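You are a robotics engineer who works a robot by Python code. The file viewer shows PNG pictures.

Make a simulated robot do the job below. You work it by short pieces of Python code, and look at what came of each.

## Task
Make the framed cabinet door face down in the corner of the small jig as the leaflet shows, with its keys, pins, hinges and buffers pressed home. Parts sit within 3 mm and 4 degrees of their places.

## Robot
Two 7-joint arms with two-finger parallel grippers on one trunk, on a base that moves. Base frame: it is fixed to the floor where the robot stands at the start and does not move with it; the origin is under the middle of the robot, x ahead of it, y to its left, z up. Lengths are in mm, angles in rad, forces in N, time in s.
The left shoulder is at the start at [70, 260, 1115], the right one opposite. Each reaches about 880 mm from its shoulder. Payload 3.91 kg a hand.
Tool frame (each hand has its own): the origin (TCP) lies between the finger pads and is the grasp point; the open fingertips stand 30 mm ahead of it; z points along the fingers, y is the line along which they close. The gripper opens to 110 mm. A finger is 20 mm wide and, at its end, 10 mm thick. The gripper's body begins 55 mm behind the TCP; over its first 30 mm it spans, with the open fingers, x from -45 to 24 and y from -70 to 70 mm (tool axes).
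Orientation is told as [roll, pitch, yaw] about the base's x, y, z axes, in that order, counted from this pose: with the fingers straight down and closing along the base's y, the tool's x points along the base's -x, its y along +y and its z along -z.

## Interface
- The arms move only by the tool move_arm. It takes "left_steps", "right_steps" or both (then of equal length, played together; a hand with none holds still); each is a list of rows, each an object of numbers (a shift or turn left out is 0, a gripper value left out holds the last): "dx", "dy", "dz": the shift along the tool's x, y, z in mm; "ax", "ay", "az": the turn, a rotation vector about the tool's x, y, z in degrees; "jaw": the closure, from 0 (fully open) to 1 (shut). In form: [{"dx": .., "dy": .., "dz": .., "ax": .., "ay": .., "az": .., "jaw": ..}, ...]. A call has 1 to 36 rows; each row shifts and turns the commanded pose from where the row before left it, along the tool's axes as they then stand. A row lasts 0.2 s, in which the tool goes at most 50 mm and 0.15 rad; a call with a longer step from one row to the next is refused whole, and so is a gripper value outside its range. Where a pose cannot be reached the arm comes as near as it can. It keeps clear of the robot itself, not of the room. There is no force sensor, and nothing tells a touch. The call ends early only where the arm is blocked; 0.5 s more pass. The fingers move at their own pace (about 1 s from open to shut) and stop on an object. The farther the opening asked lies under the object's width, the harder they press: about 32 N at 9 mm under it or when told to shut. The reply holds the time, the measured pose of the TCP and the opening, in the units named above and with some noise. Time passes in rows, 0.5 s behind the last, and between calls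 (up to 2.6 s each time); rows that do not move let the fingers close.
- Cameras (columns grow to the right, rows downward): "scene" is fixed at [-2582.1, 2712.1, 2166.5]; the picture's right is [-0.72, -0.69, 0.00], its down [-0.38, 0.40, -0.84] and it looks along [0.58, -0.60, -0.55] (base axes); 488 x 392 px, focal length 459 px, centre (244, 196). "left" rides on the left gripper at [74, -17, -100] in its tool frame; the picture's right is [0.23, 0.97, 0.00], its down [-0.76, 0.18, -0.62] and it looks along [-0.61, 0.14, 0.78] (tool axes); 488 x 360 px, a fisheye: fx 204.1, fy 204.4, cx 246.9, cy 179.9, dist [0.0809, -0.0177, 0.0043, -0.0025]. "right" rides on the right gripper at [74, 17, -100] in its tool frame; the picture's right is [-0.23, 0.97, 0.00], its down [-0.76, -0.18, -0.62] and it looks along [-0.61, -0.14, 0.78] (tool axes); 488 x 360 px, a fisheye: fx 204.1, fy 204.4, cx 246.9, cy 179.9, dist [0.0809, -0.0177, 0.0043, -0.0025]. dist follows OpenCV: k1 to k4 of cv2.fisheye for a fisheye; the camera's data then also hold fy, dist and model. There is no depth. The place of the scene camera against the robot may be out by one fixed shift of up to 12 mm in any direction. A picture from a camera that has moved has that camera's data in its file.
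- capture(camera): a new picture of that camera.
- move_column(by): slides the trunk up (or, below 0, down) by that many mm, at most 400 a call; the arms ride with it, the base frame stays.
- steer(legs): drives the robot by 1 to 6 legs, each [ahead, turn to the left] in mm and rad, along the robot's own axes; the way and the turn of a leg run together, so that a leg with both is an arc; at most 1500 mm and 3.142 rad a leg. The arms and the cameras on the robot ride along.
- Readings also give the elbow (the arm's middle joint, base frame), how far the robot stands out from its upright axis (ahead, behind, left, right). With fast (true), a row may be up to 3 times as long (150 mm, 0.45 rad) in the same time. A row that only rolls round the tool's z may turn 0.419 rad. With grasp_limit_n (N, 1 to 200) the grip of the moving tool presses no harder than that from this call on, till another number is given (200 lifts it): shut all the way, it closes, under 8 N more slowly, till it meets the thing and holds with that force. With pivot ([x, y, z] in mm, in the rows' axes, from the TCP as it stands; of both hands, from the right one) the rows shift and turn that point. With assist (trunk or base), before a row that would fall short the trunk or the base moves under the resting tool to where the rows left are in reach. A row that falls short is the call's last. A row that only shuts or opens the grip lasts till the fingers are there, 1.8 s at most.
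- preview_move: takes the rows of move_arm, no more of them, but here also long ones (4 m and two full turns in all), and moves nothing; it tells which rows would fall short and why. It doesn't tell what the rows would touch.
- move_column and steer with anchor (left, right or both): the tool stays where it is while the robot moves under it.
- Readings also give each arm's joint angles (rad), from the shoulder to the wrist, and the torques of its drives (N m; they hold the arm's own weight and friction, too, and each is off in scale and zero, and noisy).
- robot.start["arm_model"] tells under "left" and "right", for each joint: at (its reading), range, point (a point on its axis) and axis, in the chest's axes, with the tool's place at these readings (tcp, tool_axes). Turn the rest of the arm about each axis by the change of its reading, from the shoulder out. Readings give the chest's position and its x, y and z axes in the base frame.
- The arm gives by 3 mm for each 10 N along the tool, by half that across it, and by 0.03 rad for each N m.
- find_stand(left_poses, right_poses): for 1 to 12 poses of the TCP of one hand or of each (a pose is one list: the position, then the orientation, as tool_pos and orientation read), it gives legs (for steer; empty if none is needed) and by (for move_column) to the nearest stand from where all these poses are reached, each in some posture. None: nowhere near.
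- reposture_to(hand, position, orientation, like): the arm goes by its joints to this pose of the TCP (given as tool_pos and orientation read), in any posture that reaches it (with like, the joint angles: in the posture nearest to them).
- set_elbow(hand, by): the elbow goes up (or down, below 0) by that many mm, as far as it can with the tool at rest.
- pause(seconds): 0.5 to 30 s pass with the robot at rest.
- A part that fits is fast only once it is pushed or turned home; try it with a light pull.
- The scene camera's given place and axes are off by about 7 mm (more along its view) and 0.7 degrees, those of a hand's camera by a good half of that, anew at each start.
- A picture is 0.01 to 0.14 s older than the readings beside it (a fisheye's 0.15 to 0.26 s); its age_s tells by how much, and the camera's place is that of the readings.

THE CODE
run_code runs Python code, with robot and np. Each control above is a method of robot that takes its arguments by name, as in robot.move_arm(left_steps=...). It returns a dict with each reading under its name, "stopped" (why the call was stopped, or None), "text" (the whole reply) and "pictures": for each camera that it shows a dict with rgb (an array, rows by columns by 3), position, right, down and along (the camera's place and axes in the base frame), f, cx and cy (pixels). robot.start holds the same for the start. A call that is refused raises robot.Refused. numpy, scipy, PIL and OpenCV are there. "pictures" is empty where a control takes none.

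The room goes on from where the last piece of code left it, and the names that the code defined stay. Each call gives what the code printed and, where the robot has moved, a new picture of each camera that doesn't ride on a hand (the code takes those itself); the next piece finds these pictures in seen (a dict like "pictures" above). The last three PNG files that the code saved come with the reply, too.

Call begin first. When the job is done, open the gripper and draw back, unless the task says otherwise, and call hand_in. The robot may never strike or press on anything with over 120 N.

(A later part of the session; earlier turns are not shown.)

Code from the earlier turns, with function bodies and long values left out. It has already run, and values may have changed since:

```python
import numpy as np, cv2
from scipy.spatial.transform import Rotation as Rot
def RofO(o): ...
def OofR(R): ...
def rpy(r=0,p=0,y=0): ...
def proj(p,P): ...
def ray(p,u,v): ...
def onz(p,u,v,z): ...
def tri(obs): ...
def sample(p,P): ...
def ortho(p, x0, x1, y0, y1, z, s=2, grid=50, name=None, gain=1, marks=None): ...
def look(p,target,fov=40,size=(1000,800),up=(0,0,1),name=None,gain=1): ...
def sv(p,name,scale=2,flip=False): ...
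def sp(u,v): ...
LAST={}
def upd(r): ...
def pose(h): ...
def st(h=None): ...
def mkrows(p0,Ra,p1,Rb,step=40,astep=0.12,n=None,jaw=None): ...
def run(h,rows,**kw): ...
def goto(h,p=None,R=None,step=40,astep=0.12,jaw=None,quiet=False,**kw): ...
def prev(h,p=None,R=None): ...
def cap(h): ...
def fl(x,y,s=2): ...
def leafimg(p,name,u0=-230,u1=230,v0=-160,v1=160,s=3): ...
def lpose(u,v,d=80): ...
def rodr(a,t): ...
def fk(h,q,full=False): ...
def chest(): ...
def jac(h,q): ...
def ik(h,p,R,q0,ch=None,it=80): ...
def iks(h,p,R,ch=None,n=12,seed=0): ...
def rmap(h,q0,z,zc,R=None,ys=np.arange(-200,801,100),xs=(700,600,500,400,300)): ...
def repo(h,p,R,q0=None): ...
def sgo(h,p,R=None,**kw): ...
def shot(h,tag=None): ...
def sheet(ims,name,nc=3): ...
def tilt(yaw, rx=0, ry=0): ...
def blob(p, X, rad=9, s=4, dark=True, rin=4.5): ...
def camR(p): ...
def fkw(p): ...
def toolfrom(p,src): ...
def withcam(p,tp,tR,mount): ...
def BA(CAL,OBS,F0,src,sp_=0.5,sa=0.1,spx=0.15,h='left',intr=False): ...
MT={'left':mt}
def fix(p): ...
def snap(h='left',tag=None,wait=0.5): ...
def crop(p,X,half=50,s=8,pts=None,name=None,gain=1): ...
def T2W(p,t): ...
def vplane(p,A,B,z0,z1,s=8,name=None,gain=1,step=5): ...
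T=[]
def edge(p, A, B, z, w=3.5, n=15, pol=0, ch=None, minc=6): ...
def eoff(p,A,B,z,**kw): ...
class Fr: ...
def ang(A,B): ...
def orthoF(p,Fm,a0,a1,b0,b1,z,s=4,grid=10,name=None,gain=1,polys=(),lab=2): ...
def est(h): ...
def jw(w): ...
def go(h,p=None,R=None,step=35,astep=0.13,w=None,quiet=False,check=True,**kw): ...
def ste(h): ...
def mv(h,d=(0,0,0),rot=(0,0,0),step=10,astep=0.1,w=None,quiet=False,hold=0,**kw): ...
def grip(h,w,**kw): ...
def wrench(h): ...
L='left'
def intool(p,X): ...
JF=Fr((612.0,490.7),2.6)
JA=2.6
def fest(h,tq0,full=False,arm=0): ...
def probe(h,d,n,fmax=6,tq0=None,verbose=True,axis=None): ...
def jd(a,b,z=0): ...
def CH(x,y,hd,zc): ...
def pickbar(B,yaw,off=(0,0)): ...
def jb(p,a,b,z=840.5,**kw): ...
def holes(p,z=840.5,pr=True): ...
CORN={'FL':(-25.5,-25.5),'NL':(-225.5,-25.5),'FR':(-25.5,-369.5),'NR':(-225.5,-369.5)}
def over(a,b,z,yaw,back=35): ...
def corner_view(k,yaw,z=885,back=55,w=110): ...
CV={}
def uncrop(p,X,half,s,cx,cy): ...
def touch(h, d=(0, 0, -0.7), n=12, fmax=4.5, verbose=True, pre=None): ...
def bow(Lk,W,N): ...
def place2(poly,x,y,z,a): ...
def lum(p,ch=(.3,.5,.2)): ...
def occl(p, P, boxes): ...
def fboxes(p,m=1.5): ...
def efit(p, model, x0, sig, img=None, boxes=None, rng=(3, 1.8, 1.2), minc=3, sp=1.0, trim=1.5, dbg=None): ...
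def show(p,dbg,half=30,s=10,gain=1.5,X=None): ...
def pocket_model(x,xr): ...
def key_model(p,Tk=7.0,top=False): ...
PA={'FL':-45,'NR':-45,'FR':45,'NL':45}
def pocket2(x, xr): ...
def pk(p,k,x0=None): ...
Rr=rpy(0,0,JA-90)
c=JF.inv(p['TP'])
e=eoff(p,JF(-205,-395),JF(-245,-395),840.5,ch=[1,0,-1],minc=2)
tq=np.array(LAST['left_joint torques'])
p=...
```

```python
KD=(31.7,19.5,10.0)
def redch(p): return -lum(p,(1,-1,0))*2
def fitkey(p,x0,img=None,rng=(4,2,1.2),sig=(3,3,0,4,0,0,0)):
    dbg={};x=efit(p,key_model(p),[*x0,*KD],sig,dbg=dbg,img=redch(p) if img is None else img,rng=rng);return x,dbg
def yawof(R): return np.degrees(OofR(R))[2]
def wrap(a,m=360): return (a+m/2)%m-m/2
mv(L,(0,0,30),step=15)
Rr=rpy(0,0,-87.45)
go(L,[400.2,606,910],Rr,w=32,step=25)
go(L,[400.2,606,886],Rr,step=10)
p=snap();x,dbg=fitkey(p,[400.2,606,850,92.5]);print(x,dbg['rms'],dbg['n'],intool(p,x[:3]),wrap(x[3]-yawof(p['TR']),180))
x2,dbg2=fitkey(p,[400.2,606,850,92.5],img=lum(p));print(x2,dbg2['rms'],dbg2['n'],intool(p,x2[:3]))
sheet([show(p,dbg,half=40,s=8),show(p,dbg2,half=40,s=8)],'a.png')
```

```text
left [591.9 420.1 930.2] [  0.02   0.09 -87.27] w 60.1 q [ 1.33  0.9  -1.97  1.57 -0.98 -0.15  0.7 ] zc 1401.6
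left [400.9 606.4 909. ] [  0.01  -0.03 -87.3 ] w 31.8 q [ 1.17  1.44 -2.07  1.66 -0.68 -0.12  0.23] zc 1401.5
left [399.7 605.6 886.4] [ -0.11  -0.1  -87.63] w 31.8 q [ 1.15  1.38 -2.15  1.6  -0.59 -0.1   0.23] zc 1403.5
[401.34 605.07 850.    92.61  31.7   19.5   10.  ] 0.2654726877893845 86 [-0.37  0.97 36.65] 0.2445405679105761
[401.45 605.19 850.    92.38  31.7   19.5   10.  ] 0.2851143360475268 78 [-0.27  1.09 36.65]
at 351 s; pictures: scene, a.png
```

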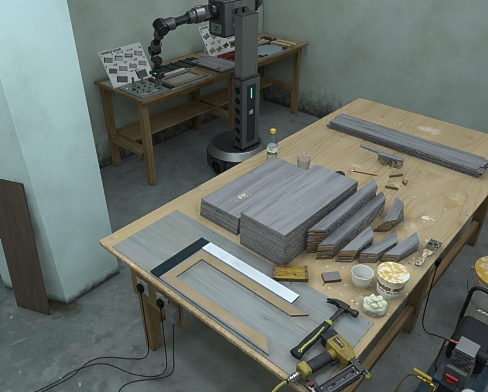

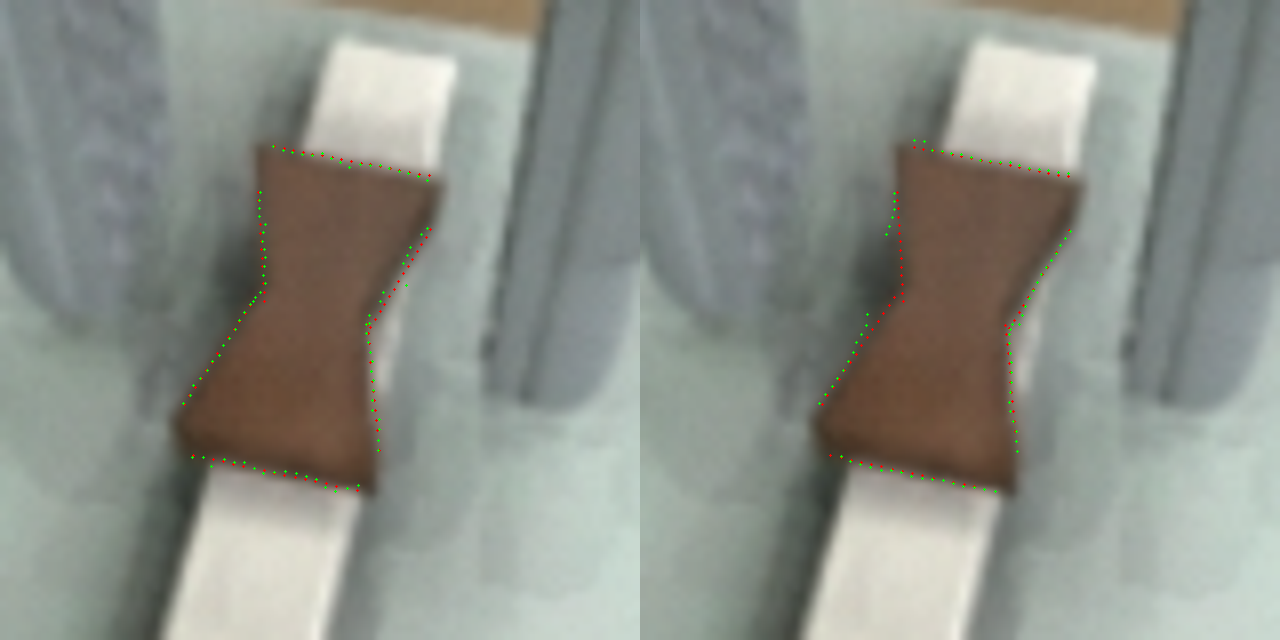

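```python
def mt_(h,d=(0,0,0),az=0,step=4,**kw):
    d=np.array(d,float);n=max(1,int(np.ceil(np.linalg.norm(d)/step)))
    return run(h,[dict(dx=d[0]/n,dy=d[1]/n,dz=d[2]/n,az=az/n)]*n,**kw)
mt_(L,(-0.3,1.0,10.3),az=-0.2)
p=snap();x,dbg=fitkey(p,x[:4]);print(p['TP'],intool(p,x[:3]),wrap(x[3]-yawof(p['TR']),180))
a=show(p,dbg,half=40,s=8)
grip(L,0,grasp_limit_n=18)
p=snap();x,dbg=fitkey(p,x[:4]);print(p['TP'],intool(p,x[:3]),wrap(x[3]-yawof(p['TR']),180))
b=show(p,dbg,half=40,s=8)
mv(L,(0,0,30),step=8)
p=snap();c=crop(p,T2W(p,[0,0,28]),40,8,gain=1.5)
sheet([a,b,c],'a.png',2)
```

```text
[400.29 604.94 875.95] [-0.02  0.06 25.95] -0.48119160183370013
grip 15.2
[400.75 605.21 875.62] [-0.22  0.7  25.62] 1.0326942326890958
left [400.7 604.9 906.2] [ -0.11  -0.16 -87.63] w 15.1 q [ 1.19  1.43 -2.11  1.65 -0.66 -0.11  0.23] zc 1403.5
at 356 s; pictures: scene, a.png
```

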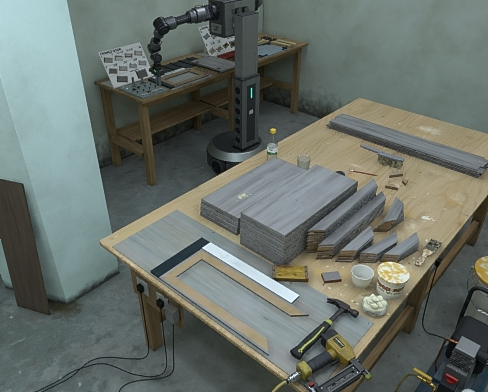

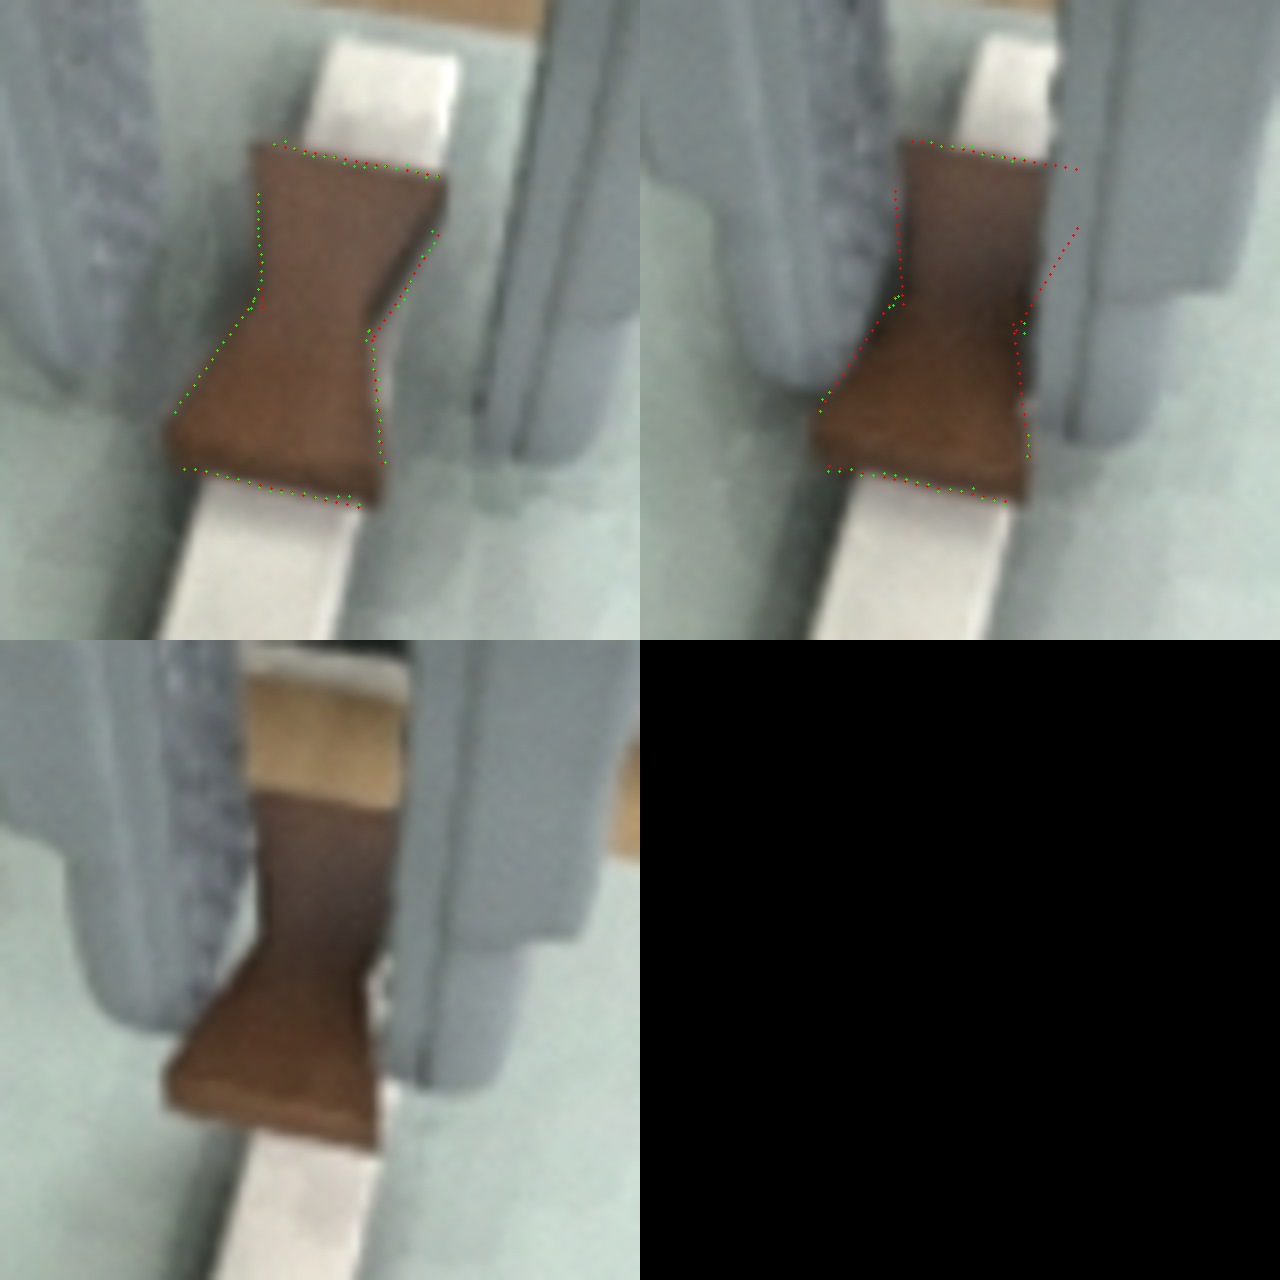

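```python
RT=np.diag([1.,-1,-1])
def ptool(p):
    q=withcam(p,np.zeros(3),RT,MT[p['hand']]);q['TP']=np.zeros(3);q['TR']=RT;return q
def keyinhand(p,zt=-25.9):
    q=ptool(p);dbg={};x=efit(q,key_model(q),[0,0,zt,0,*KD],[2,2,0,3,0,0,0],dbg=dbg,boxes=fboxes(q,0.3),minc=8,sp=0.7,trim=1.0)
    print('key in hand (x,-y,-z,ang)',x[:4],round(dbg['rms'],2),dbg['n']);return x,show(q,dbg,half=30,s=10)
mv(L,(0,0,15),step=10)
go(L,JF(-120,-150,915),rpy(0,0,JA-70),step=20,astep=0.08)
go(L,JF(-120,-150,885),rpy(0,0,JA-45),step=15,astep=0.08)
p=snap();kx,a=keyinhand(p)
p=snap();kx,a=keyinhand(p)
k='FL';yaw=JA-45
P,Rr=over(*CORN[k],886,yaw,back=30)
go(L,P,Rr,step=15)
p=snap();x=pk(p,k);print(intool(p,x[:3]))
sheet([a,crop(p,T2W(p,[15,0,35]),50,6,gain=1.5)],'a.png')
```

```text
left [401.4 604.9 920.9] [ -0.11  -0.17 -87.63] w 15.1 q [ 1.22  1.46 -2.09  1.68 -0.72 -0.12  0.22] zc 1403.5
left [499.1 336.  915.1] [ -0.02   0.06 -67.41] w 15.1 q [ 1.24  0.87 -1.99  1.93 -0.99 -0.43  1.38] zc 1403.8
left [499.6 335.3 885. ] [  0.01  -0.05 -42.17] w 15.1 q [ 1.16  0.85 -1.97  1.85 -0.94 -0.45  1.75] zc 1402.6
key in hand (x,-y,-z,ang) [ -0.32  -0.46 -25.9    0.1 ] 0.29 101
key in hand (x,-y,-z,ang) [ -0.32  -0.46 -25.9    0.08] 0.29 101
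left [608.7 443.4 886.7] [ -0.07  -0.07 -42.2 ] w 15.1 q [ 1.23  0.85 -1.96  1.34 -0.89 -0.08  1.35] zc 1402.6
FL [-26.4  -24.02] gap,shear [-0.17 -0.15] 0.12 92
[31.02  1.84 46.23]
at 366 s; pictures: scene, a.png
```

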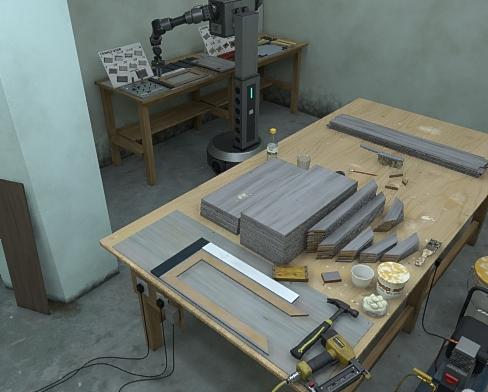

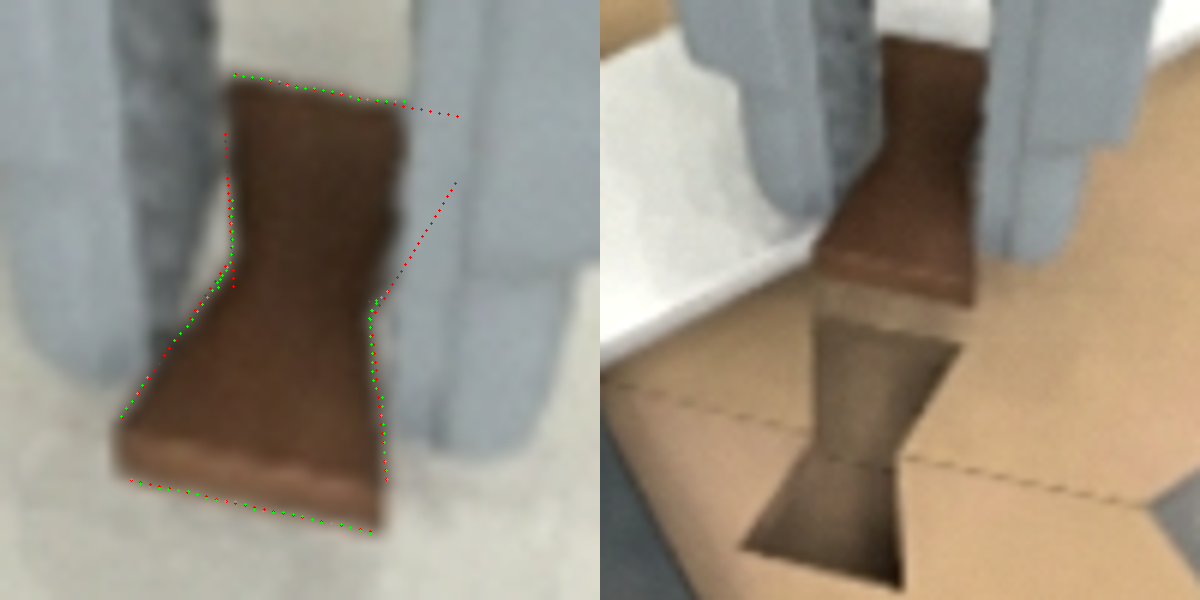

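```python
def pkt(p,k,x0,kx,show_=True):
    # pocket fit with the held key as occluder
    bx=fboxes(p,1.0)+[([kx[0]-16.5,-kx[1]-10.5,-kx[2]-0.5],[kx[0]+16.5,-kx[1]+10.5,-kx[2]+7.3])]
    dbg={};x=efit(p,pocket2,[*x0[:2],840.5,JA+PA[k],0,0],[2,2,0,0.3,0,0],dbg=dbg,boxes=bx,rng=(2.5,1.5,1.0),sp=0.6,trim=1.0)
    t=intool(p,x[:3]);e=t-[kx[0],-kx[1],-kx[2]+7];da=wrap(x[3]-yawof(p['TR'])-kx[3],180)
    print('pocket-key err',e.round(2),'dyaw',round(da,2),'rms',round(dbg['rms'],2),dbg['n'],'sd',dbg['sd'][:2]);return x,e,da,show(p,dbg,half=30,s=10)
t=intool(p,x[:3])
mt_(L,(t[0]-kx[0],t[1]+kx[1],0),step=8);mt_(L,(0,0,t[2]+kx[2]-7-6.5))
p=snap()
x0=T2W(p,[kx[0],-kx[1],39]);x,e,da,a=pkt(p,k,x0,kx);a.save('a.png')
```

```text
pocket-key err [ 0.7  -0.08  7.29] dyaw -0.0 rms 0.16 39 sd [0.08 0.09]
at 369 s; pictures: scene, a.png
```

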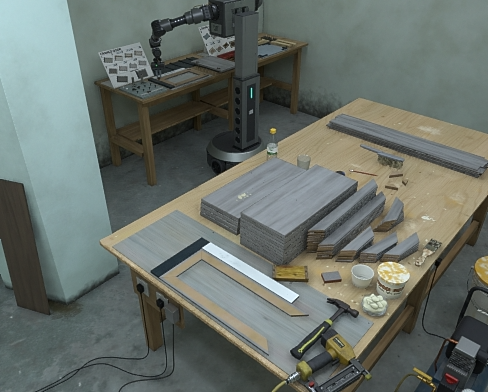

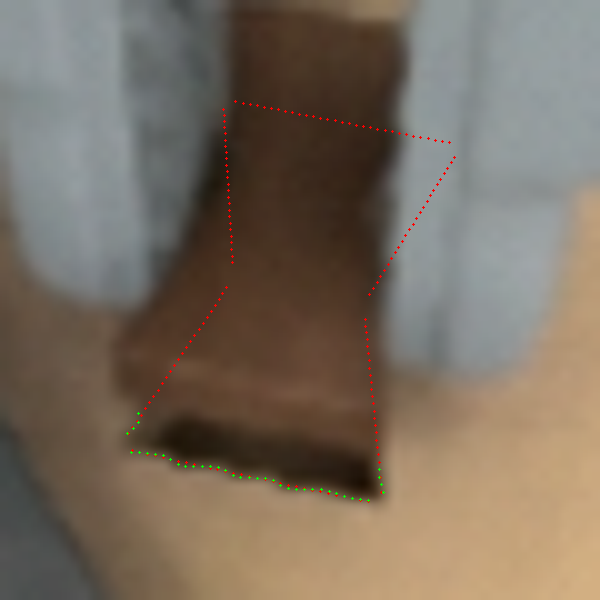

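```python
mt_(L,(0.85,-0.1,2.5))
p=snap();x,e,da,a=pkt(p,k,T2W(p,[kx[0],-kx[1],37.5]),kx);print(p['TP'])
mt_(L,(0,0,2))
p=snap();print(p['TP']);b=crop(p,T2W(p,[0,0,33]),30,10,gain=1.5)
pp,lag,F_=touch(L,(0,0,-0.6),n=11,fmax=4)
p=snap();print(p['TP']);c=crop(p,T2W(p,[0,0,33]),30,10,gain=1.5)
sheet([a,b,c],'a.png')
```

```text
pocket-key err [ 0.85 -0.14  4.61] dyaw -0.27 rms 0.15 36 sd [0.08 0.09]
[587.2  464.15 878.01]
[586.81 465.   875.68]
pos/lag/F 874.7/-0.2/1.6 874.7/0.3/-0.6 873.1/-0.8/1.2 873.1/-0.1/-1.0 872.2/-0.4/0.3 872.0/-0.1/0.2 871.9/0.5/2.7 871.9/1.1/1.1 871.6/1.4/3.6 871.5/1.9/6.4 F [ 0.7 -0.4  6.4]
[587.7  464.7  871.53]
at 375 s; pictures: scene, a.png
```

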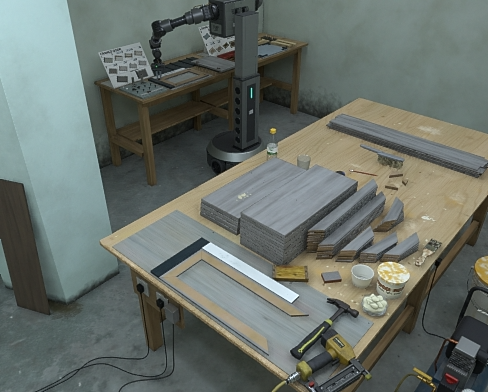

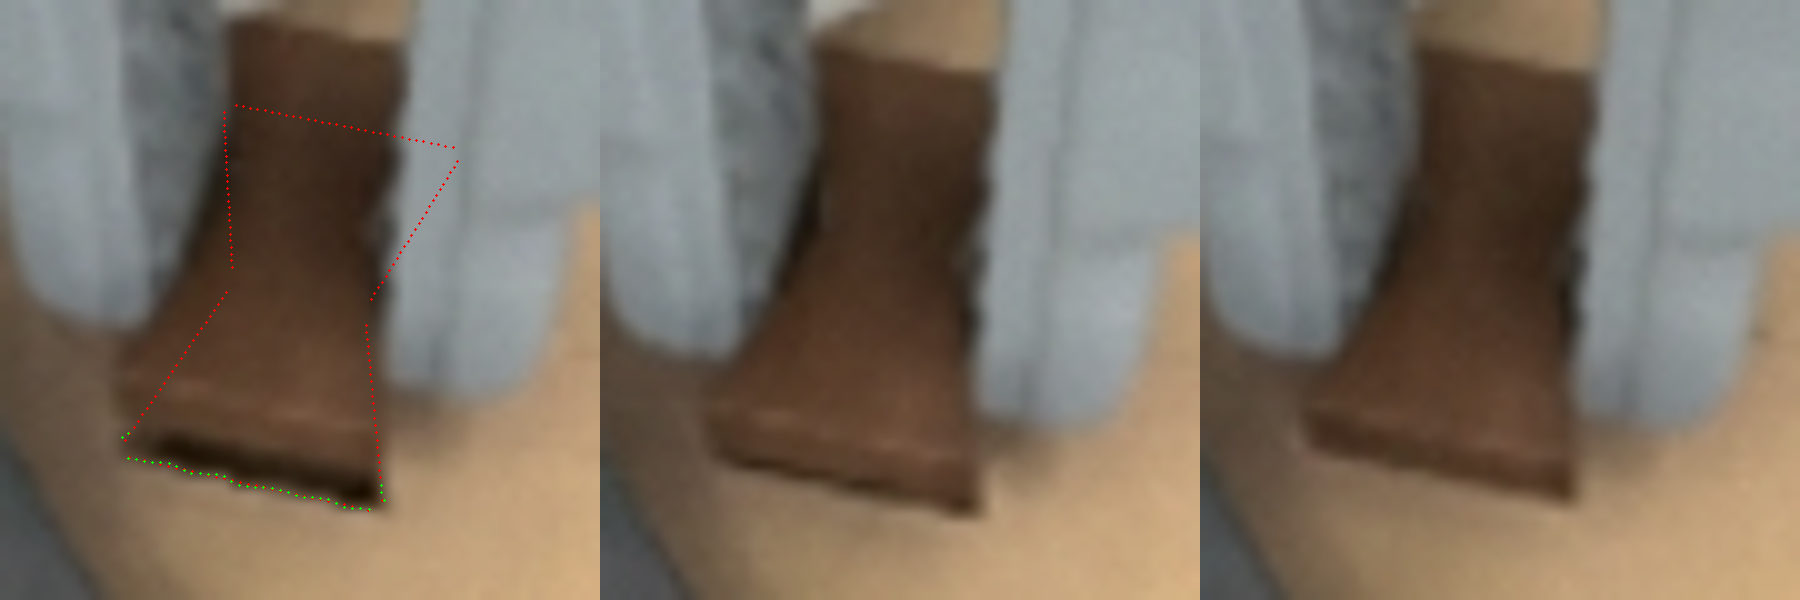

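```python
pp,lag,F_=touch(L,(0,0,-0.6),n=3,fmax=10)
p=snap();print(p['TP']);a=crop(p,T2W(p,[0,0,33]),30,10,gain=1.5)
mv(L,(0,0,3.3))
grip(L,21)
mv(L,(0,0,15),step=5)
p=snap();b=crop(p,JF(*CORN[k],842),30,10,gain=1.5)
sheet([a,b],'a.png')
```

```text
pos/lag/F 870.6/-0.2/-3.2 870.6/0.3/3.7 870.6/0.9/-0.6 F [ 0.3 -0.4 -0.6]
[586.98 464.81 870.59]
left [586.8 464.4 870.7] [ -0.02  -0.09 -42.2 ] w 15.1 q [ 1.18  0.89 -1.96  1.35 -0.84 -0.09  1.31] zc 1402.6
grip 21.7
left [586.6 465.7 886.2] [ -0.01  -0.08 -42.21] w 21.7 q [ 1.21  0.92 -1.95  1.39 -0.88 -0.1   1.32] zc 1402.7
at 380 s; pictures: scene, a.png
```

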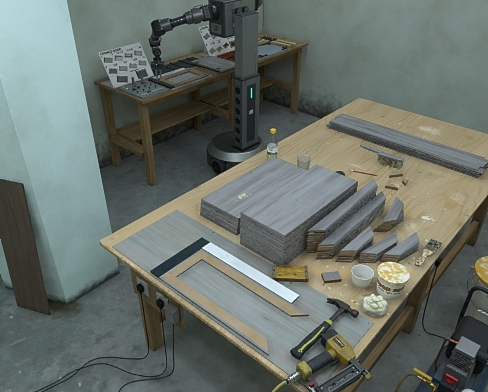

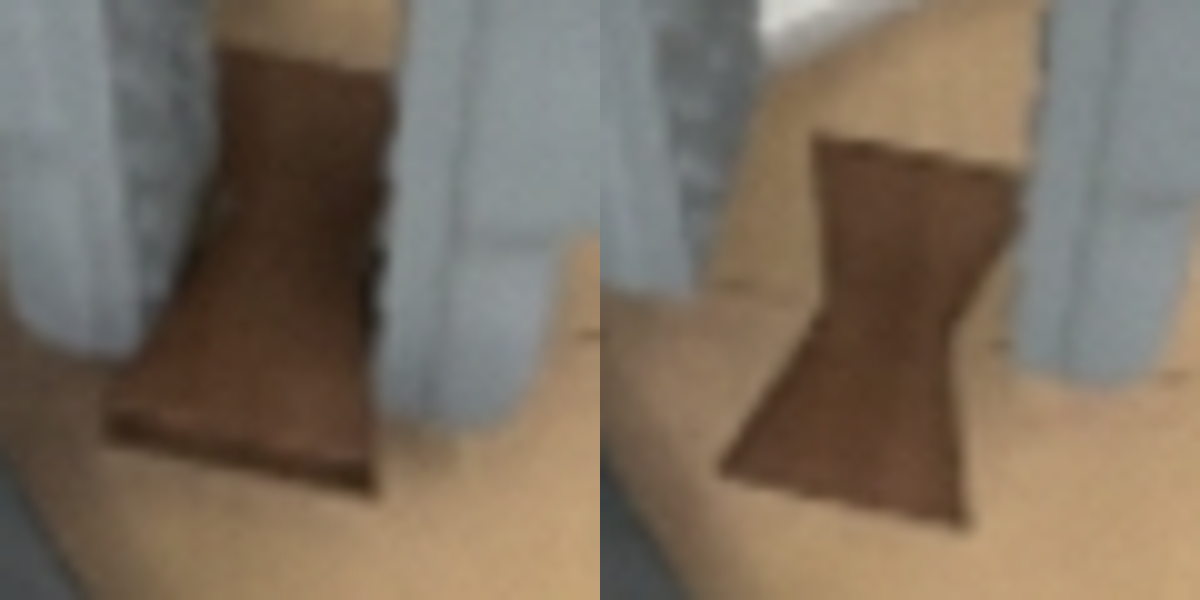

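```python
mv(L,(0,0,15),step=10)
Rr=tilt(JA-45,0,0);Rr=Rr@Rot.from_euler('y',35,degrees=True).as_matrix();print(Rr[:,2],Rr[:,0])
c=JF(*CORN['FL'],840.5)
R1=rpy(0,-30,JA-45);print(R1[:,2])
go(L,c+np.array([0,0,48])+jd(0,0),R1,w=50,step=15)
p=snap();print(p['position']-c);a=crop(p,c,30,12,gain=1.8)
R2=rpy(0,-30,JA-135)
go(L,c+np.array([0,0,60]),rpy(0,0,JA-90),step=15)
go(L,c+np.array([0,0,48]),R2,step=15)
p2=snap();b=crop(p2,c,30,12,gain=1.8)
sheet([a,b],'a.png')
```

```text
left [587.  466.  901.3] [ -0.05  -0.07 -42.22] w 21.7 q [ 1.24  0.94 -1.94  1.43 -0.92 -0.11  1.33] zc 1402.7
[-0.42  0.39 -0.82] [-0.6   0.55  0.57]
[ 0.37 -0.34 -0.87]
left [587.1 464.2 888.3] [  0.29 -30.25 -42.81] w 50.5 q [ 0.99  1.15 -1.88  1.49 -0.24  0.07  1.11] zc 1404.0
[-95.6   65.5   98.88]
left [586.8 464.1 899.8] [ -0.45  -0.11 -87.07] w 50.5 q [ 1.33  0.9  -2.12  1.44 -0.83 -0.05  0.61] zc 1402.7
left [588.9 462.4 889.2] [   0.14  -29.79 -132.81] w 50.5 q [ 1.24  0.64 -2.31  0.75 -0.92  0.89 -0.48] zc 1400.0
at 388 s; pictures: scene, a.png
```

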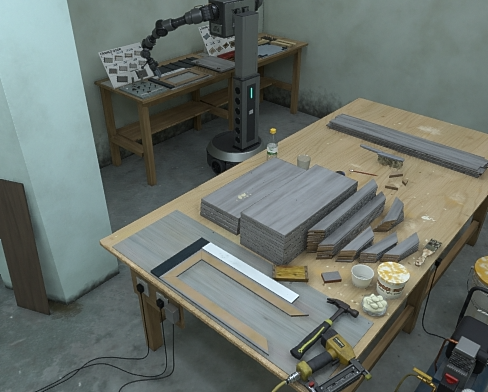

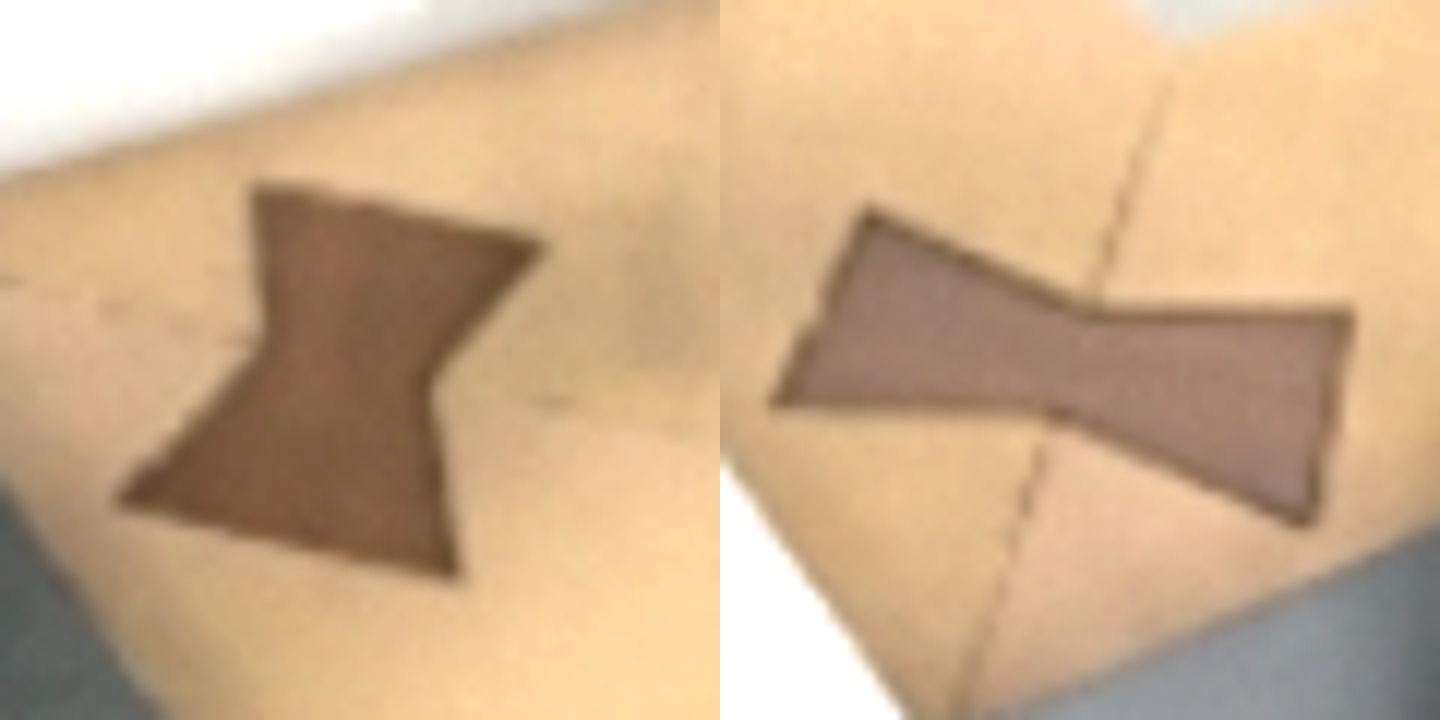

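```python
def press(h,X,R,ct=(0,0,30.4),F=20,hover=12,step=1.0,tag=''):
    X=np.array(X,float);P=X-R@np.array(ct,float)
    go(h,P+[0,0,hover],R,w=0,step=15,quiet=True);run(h,[dict(dx=0.)]*3)
    go(h,P+[0,0,3],R,step=4,quiet=True)
    p0,Ra=est(h);t=Ra.T@np.array([0,0,-step]);TQ=[np.array(LAST[h+'_joint torques'])];out=[];n=0
    for i in range(int((6+0.4*F)/step)):
        r=run(h,[dict(dx=float(t[0]),dy=float(t[1]),dz=float(t[2]))]);n+=1;p,Rn_=est(h);Fz=fest(h,np.mean(TQ[:3],0));TQ.append(np.array(LAST[h+'_joint torques']))
        out.append('%.1f/%.0f'%((p+Rn_@np.array(ct))[2],Fz[2]))
        if r['stopped'] or Fz[2]>F: break
    print(tag,'tip z/F',' '.join(out),'xy err',((p+Rn_@np.array(ct))-X)[:2].round(1),r['stopped'])
    run(h,[dict(dx=0.)]*2)
    mv(h,(0,0,n*step+hover),step=5,quiet=True)
def presskey(k,yaw,X=None):
    press(L,JF(*CORN[k],840.5) if X is None else X,rpy(0,-12,yaw),ct=(10,0,30.4),F=20,tag=k)
presskey('FL',JA-135)
p=snap();crop(p,c,30,12,gain=1.8,name='a.png');
```

```text
FL tip z/F 842.5/-1 842.5/-1 841.2/0 839.4/0 839.4/3 839.2/6 839.8/4 839.8/8 839.5/10 839.0/13 839.1/15 839.1/18 839.1/20 839.7/22 xy err [ 0.1 -0.5] None
at 398 s; pictures: scene, a.png
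```

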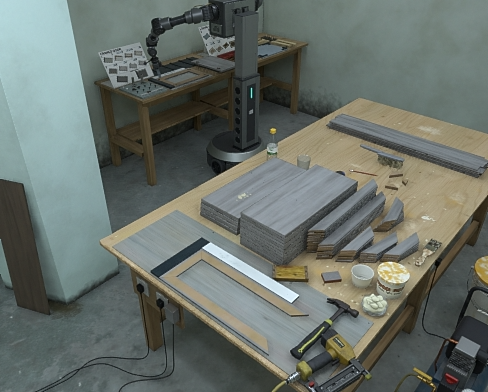

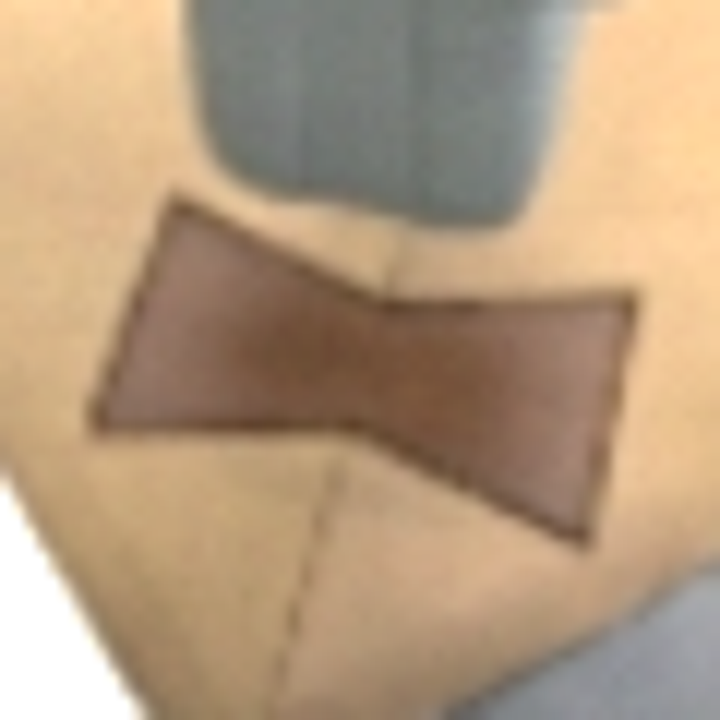

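```python
def pickkey(x0,yaw,w=32,zt=25.9,zhi=915):
    Rr=rpy(0,0,yaw);zk=x0[2]
    go(L,[x0[0],x0[1],zhi],Rr,w=w,step=25,quiet=True)
    go(L,[x0[0],x0[1],zk+38],Rr,step=10,quiet=True)
    p=snap();x,dbg=fitkey(p,x0,rng=(5,3,2,1.2));t=intool(p,x[:3]);da=wrap(x[3]-yawof(p['TR']),180);print(x[:4],round(dbg['rms'],2),dbg['n'],t,da);a=show(p,dbg,half=40,s=6)
    assert dbg['n']>55 and dbg['rms']<0.45 and np.abs(t[:2]).max()<6
    mt_(L,(t[0],t[1],3),az=-da)
    p=snap();x,dbg=fitkey(p,x[:4]);t=intool(p,x[:3]);print(t)
    mt_(L,(t[0],t[1],t[2]-zt))
    p=snap();x,dbg=fitkey(p,x[:4]);t=intool(p,x[:3]);print(t,wrap(x[3]-yawof(p['TR']),180));b=show(p,dbg,half=40,s=6)
    assert np.abs(t[:2]).max()<1.3
    z=[est(L)[0][2]];grip(L,0,grasp_limit_n=18);z.append(est(L)[0][2])
    mv(L,(0,0,12),step=4,quiet=True);mv(L,(0,0,35),step=12)
    p=snap();c=crop(p,T2W(p,[0,0,28]),40,6,gain=1.5);sheet([a,b,c],'a.png');return np.mean(z+[t[2]+zk])-zk
go(L,[520,540,930],rpy(0,0,JA-100),step=25)
zt=pickkey([395,712,850,92.5],-87.45);print(zt)
```

```text
left [519.2 540.5 929.9] [  0.2   -0.37 -97.09] w 0.0 q [ 1.29  1.2  -1.97  1.58 -0.9  -0.1   0.24] zc 1400.2
[394.97 711.79 850.    93.04] 0.26 90 [ 0.47  0.08 39.5 ] 0.7803364207616141
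[ 0.53 -0.16 36.07]
[-0.47  0.15 25.77] -0.5445212277516589
grip 15.4
left [395.1 713.4 924. ] [ -0.11   0.03 -86.7 ] w 15.4 q [ 1.11  1.46 -1.99  1.3  -0.7   0.16 -0.01] zc 1403.6
26.281394460232946
at 410 s; pictures: scene, a.png
```

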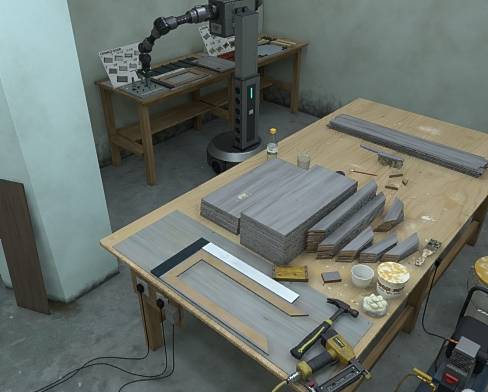

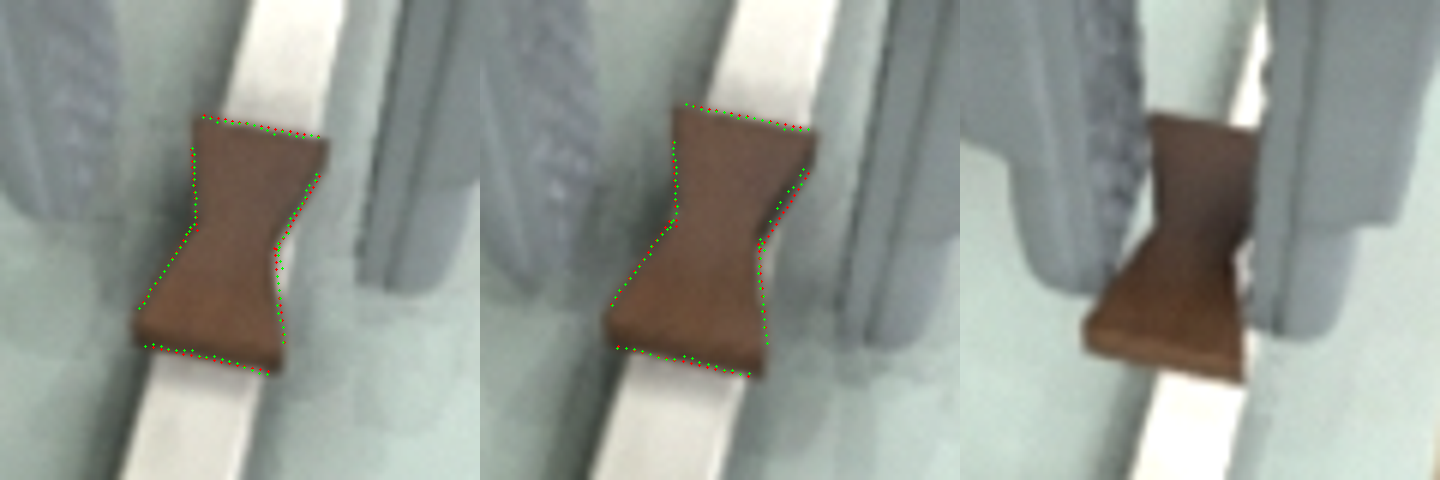

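```python
def alignkey(k,yaw,zt):
    go(L,JF(-120,-190,920),rpy(0,0,(yawof(est(L)[1])+wrap(yaw-yawof(est(L)[1]))/2)),step=20,astep=0.08,quiet=True)
    go(L,JF(-120,-200,885),rpy(0,0,yaw),step=15,astep=0.08,quiet=True)
    p=snap();kx,a=keyinhand(p,-zt)
    P,Rr=over(*CORN[k],886,yaw,back=30)
    go(L,P,Rr,step=15,quiet=True)
    p=snap();x=pk(p,k);t=intool(p,x[:3]);da=wrap(x[3]-yawof(p['TR'])-kx[3],180);print(t,da)
    mt_(L,(t[0]-kx[0],t[1]+kx[1],0),step=8);mt_(L,(0,0,t[2]+kx[2]-7-7),az=-da)
    p=snap();x,e,da,b=pkt(p,k,T2W(p,[kx[0],-kx[1],39]),kx)
    mt_(L,(e[0],e[1],e[2]-4.5))
    p=snap();x,e,da,c=pkt(p,k,T2W(p,[kx[0],-kx[1],37.5]),kx)
    sheet([a,b,c],'a.png');return kx,e
k='FR';kx,e=alignkey(k,JA-135,zt)
```

```text
key in hand (x,-y,-z,ang) [ -0.41  -0.48 -26.28   0.02] 0.33 103
FR [ -24.76 -369.53] gap,shear [ 0.17 -0.19] 0.14 91
[28.7  -0.01 45.18] -0.262742157595369
pocket-key err [-0.26  0.03  7.86] dyaw 0.66 rms 0.18 36 sd [0.14 0.12]
pocket-key err [0.59 0.25 3.48] dyaw 0.22 rms 0.19 33 sd [0.13 0.12]
at 425 s; pictures: scene, a.png
```

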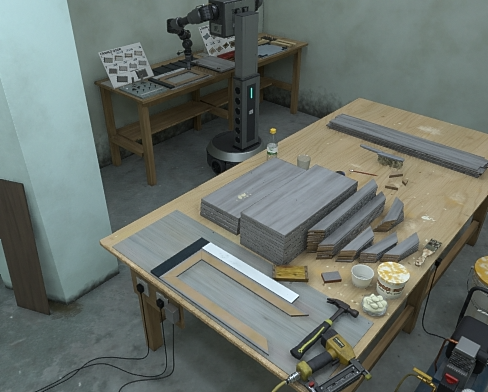

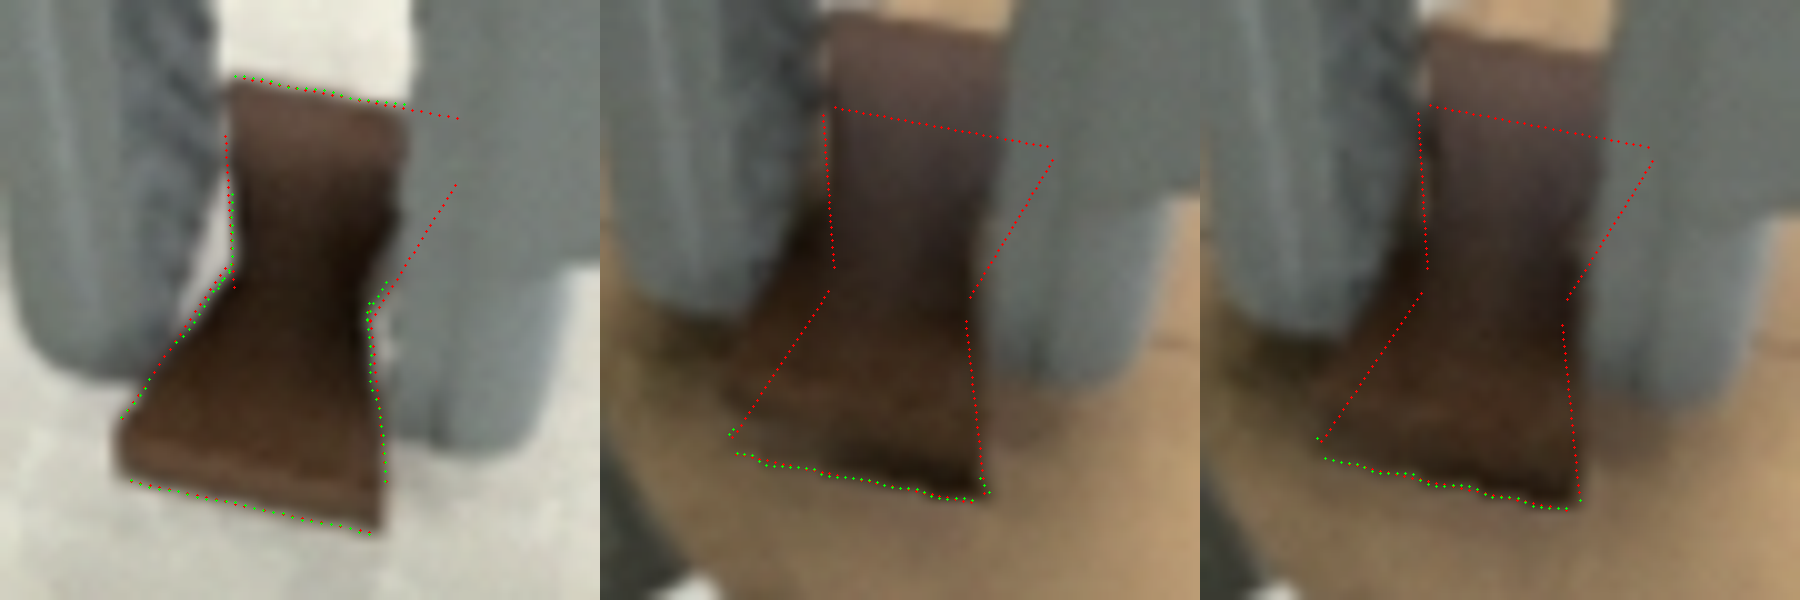

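```python
mt_(L,(0.2,0.1,1.5))
pp,lag,F_=touch(L,(0,0,-0.6),n=14,fmax=7)
p=snap();print(p['TP']);crop(p,T2W(p,[0,0,33]),30,10,gain=2,name='a.png');
```

```text
pos/lag/F 874.9/0.3/-0.7 873.6/-0.3/0.2 873.6/0.3/-0.2 872.8/0.1/0.4 872.8/0.7/-0.2 872.1/0.6/-1.5 872.4/1.5/0.5 872.4/2.1/2.5 870.0/0.3/-0.3 869.9/0.8/0.5 870.0/1.5/2.8 870.0/2.1/1.8 870.2/2.9/6.0 870.2/3.5/3.1 F [-0.6 -2.4  3.1]
[602.42 119.95 870.21]
at 431 s; pictures: scene, a.png
```

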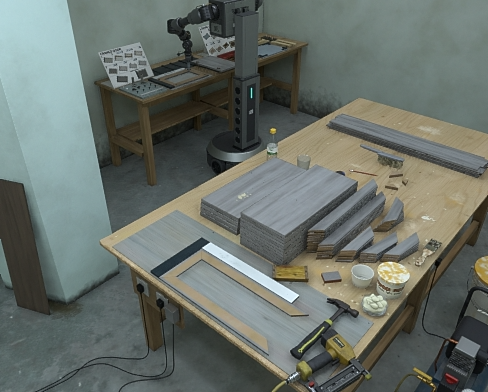

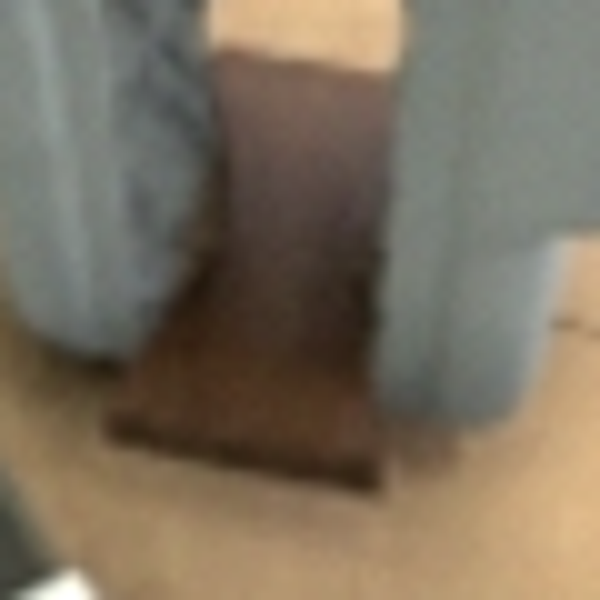

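```python
def finishkey(k,pyaw,back=3.3):
    mv(L,(0,0,back),quiet=True);grip(L,21);mv(L,(0,0,20),step=5,quiet=True)
    c=JF(*CORN[k],840.5);p=snap();a=crop(p,c,30,10,gain=1.8)
    go(L,c+[0,0,62],rpy(0,0,pyaw),step=15,quiet=True,w=50)
    p=snap();x=pk(p,k);b=crop(p,c,30,10,gain=1.8)
    presskey(k,pyaw,np.r_[x[:2],840.5])
    p=snap();d=crop(p,c,30,10,gain=1.8);sheet([a,b,d],'a.png')
finishkey('FR',JA-225)
```

```text
grip 21.6
FR [ -25.77 -369.89] gap,shear [ 0.15 -0.27] 0.26 92
FR tip z/F 842.1/1 841.9/0 840.1/-2 839.2/1 839.2/4 839.2/6 839.5/5 839.5/9 839.3/12 838.9/14 838.9/16 839.1/19 838.9/20 xy err [-0.5  0.5] None
at 449 s; pictures: scene, a.png
```

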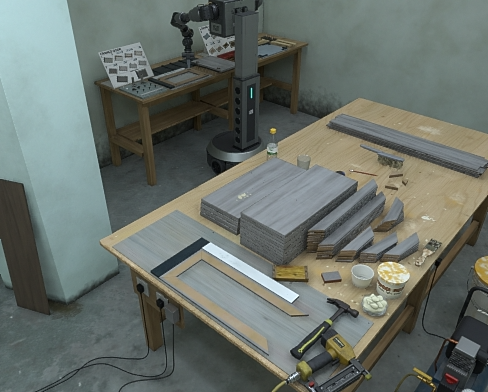

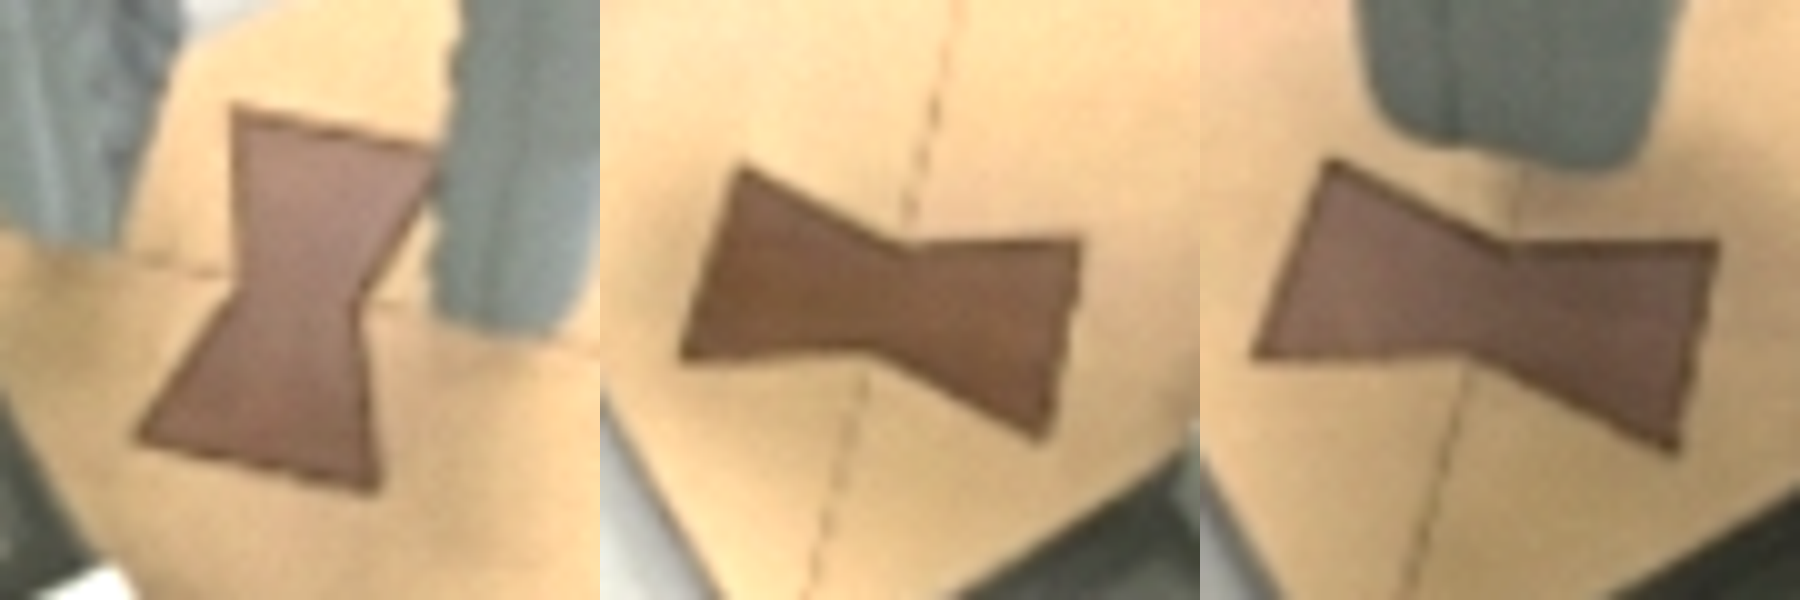

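```python
for nm,x0 in (('k3',[537.5,749.5,845,1]),('k4',[552,700,845,-52])):
    obs=[]
    for p in T:
        try:
            x,dbg=fitkey(p,x0,rng=(5,3,2,1.2))
        except Exception as ex: continue
        if x is not None and dbg['n']>50: print(nm,x[:4],round(dbg['rms'],2),dbg['n']);obs.append((p,*proj(p,x[:3])))
    print(tri(obs))
ims=[ortho(p,490,590,660,800,845,5,grid=10) for p in (T[1],T[2],T[4],T[0])];sheet(ims,'a.png',2)
```

```text
k3 [539.29 750.53 845.     3.53] 0.47 75
k3 [538.8  750.36 845.     3.94] 0.2 90
k3 [538.96 750.57 845.     3.35] 0.36 86
k3 [538.98 750.4  845.     3.92] 0.42 87
(array([539.07, 750.51, 844.71]), [0.21, 0.24, 0.02, 0.05])
k4 [554.36 699.85 845.   -51.12] 0.38 88
k4 [553.86 699.49 845.   -50.66] 0.36 90
k4 [554.21 699.93 845.   -49.63] 0.31 58
k4 [554.06 699.83 845.   -51.92] 0.62 86
(array([554.18, 699.76, 844.8 ]), [0.2, 0.4, 0.16, 0.07])
at 449 s; pictures: a.png
```

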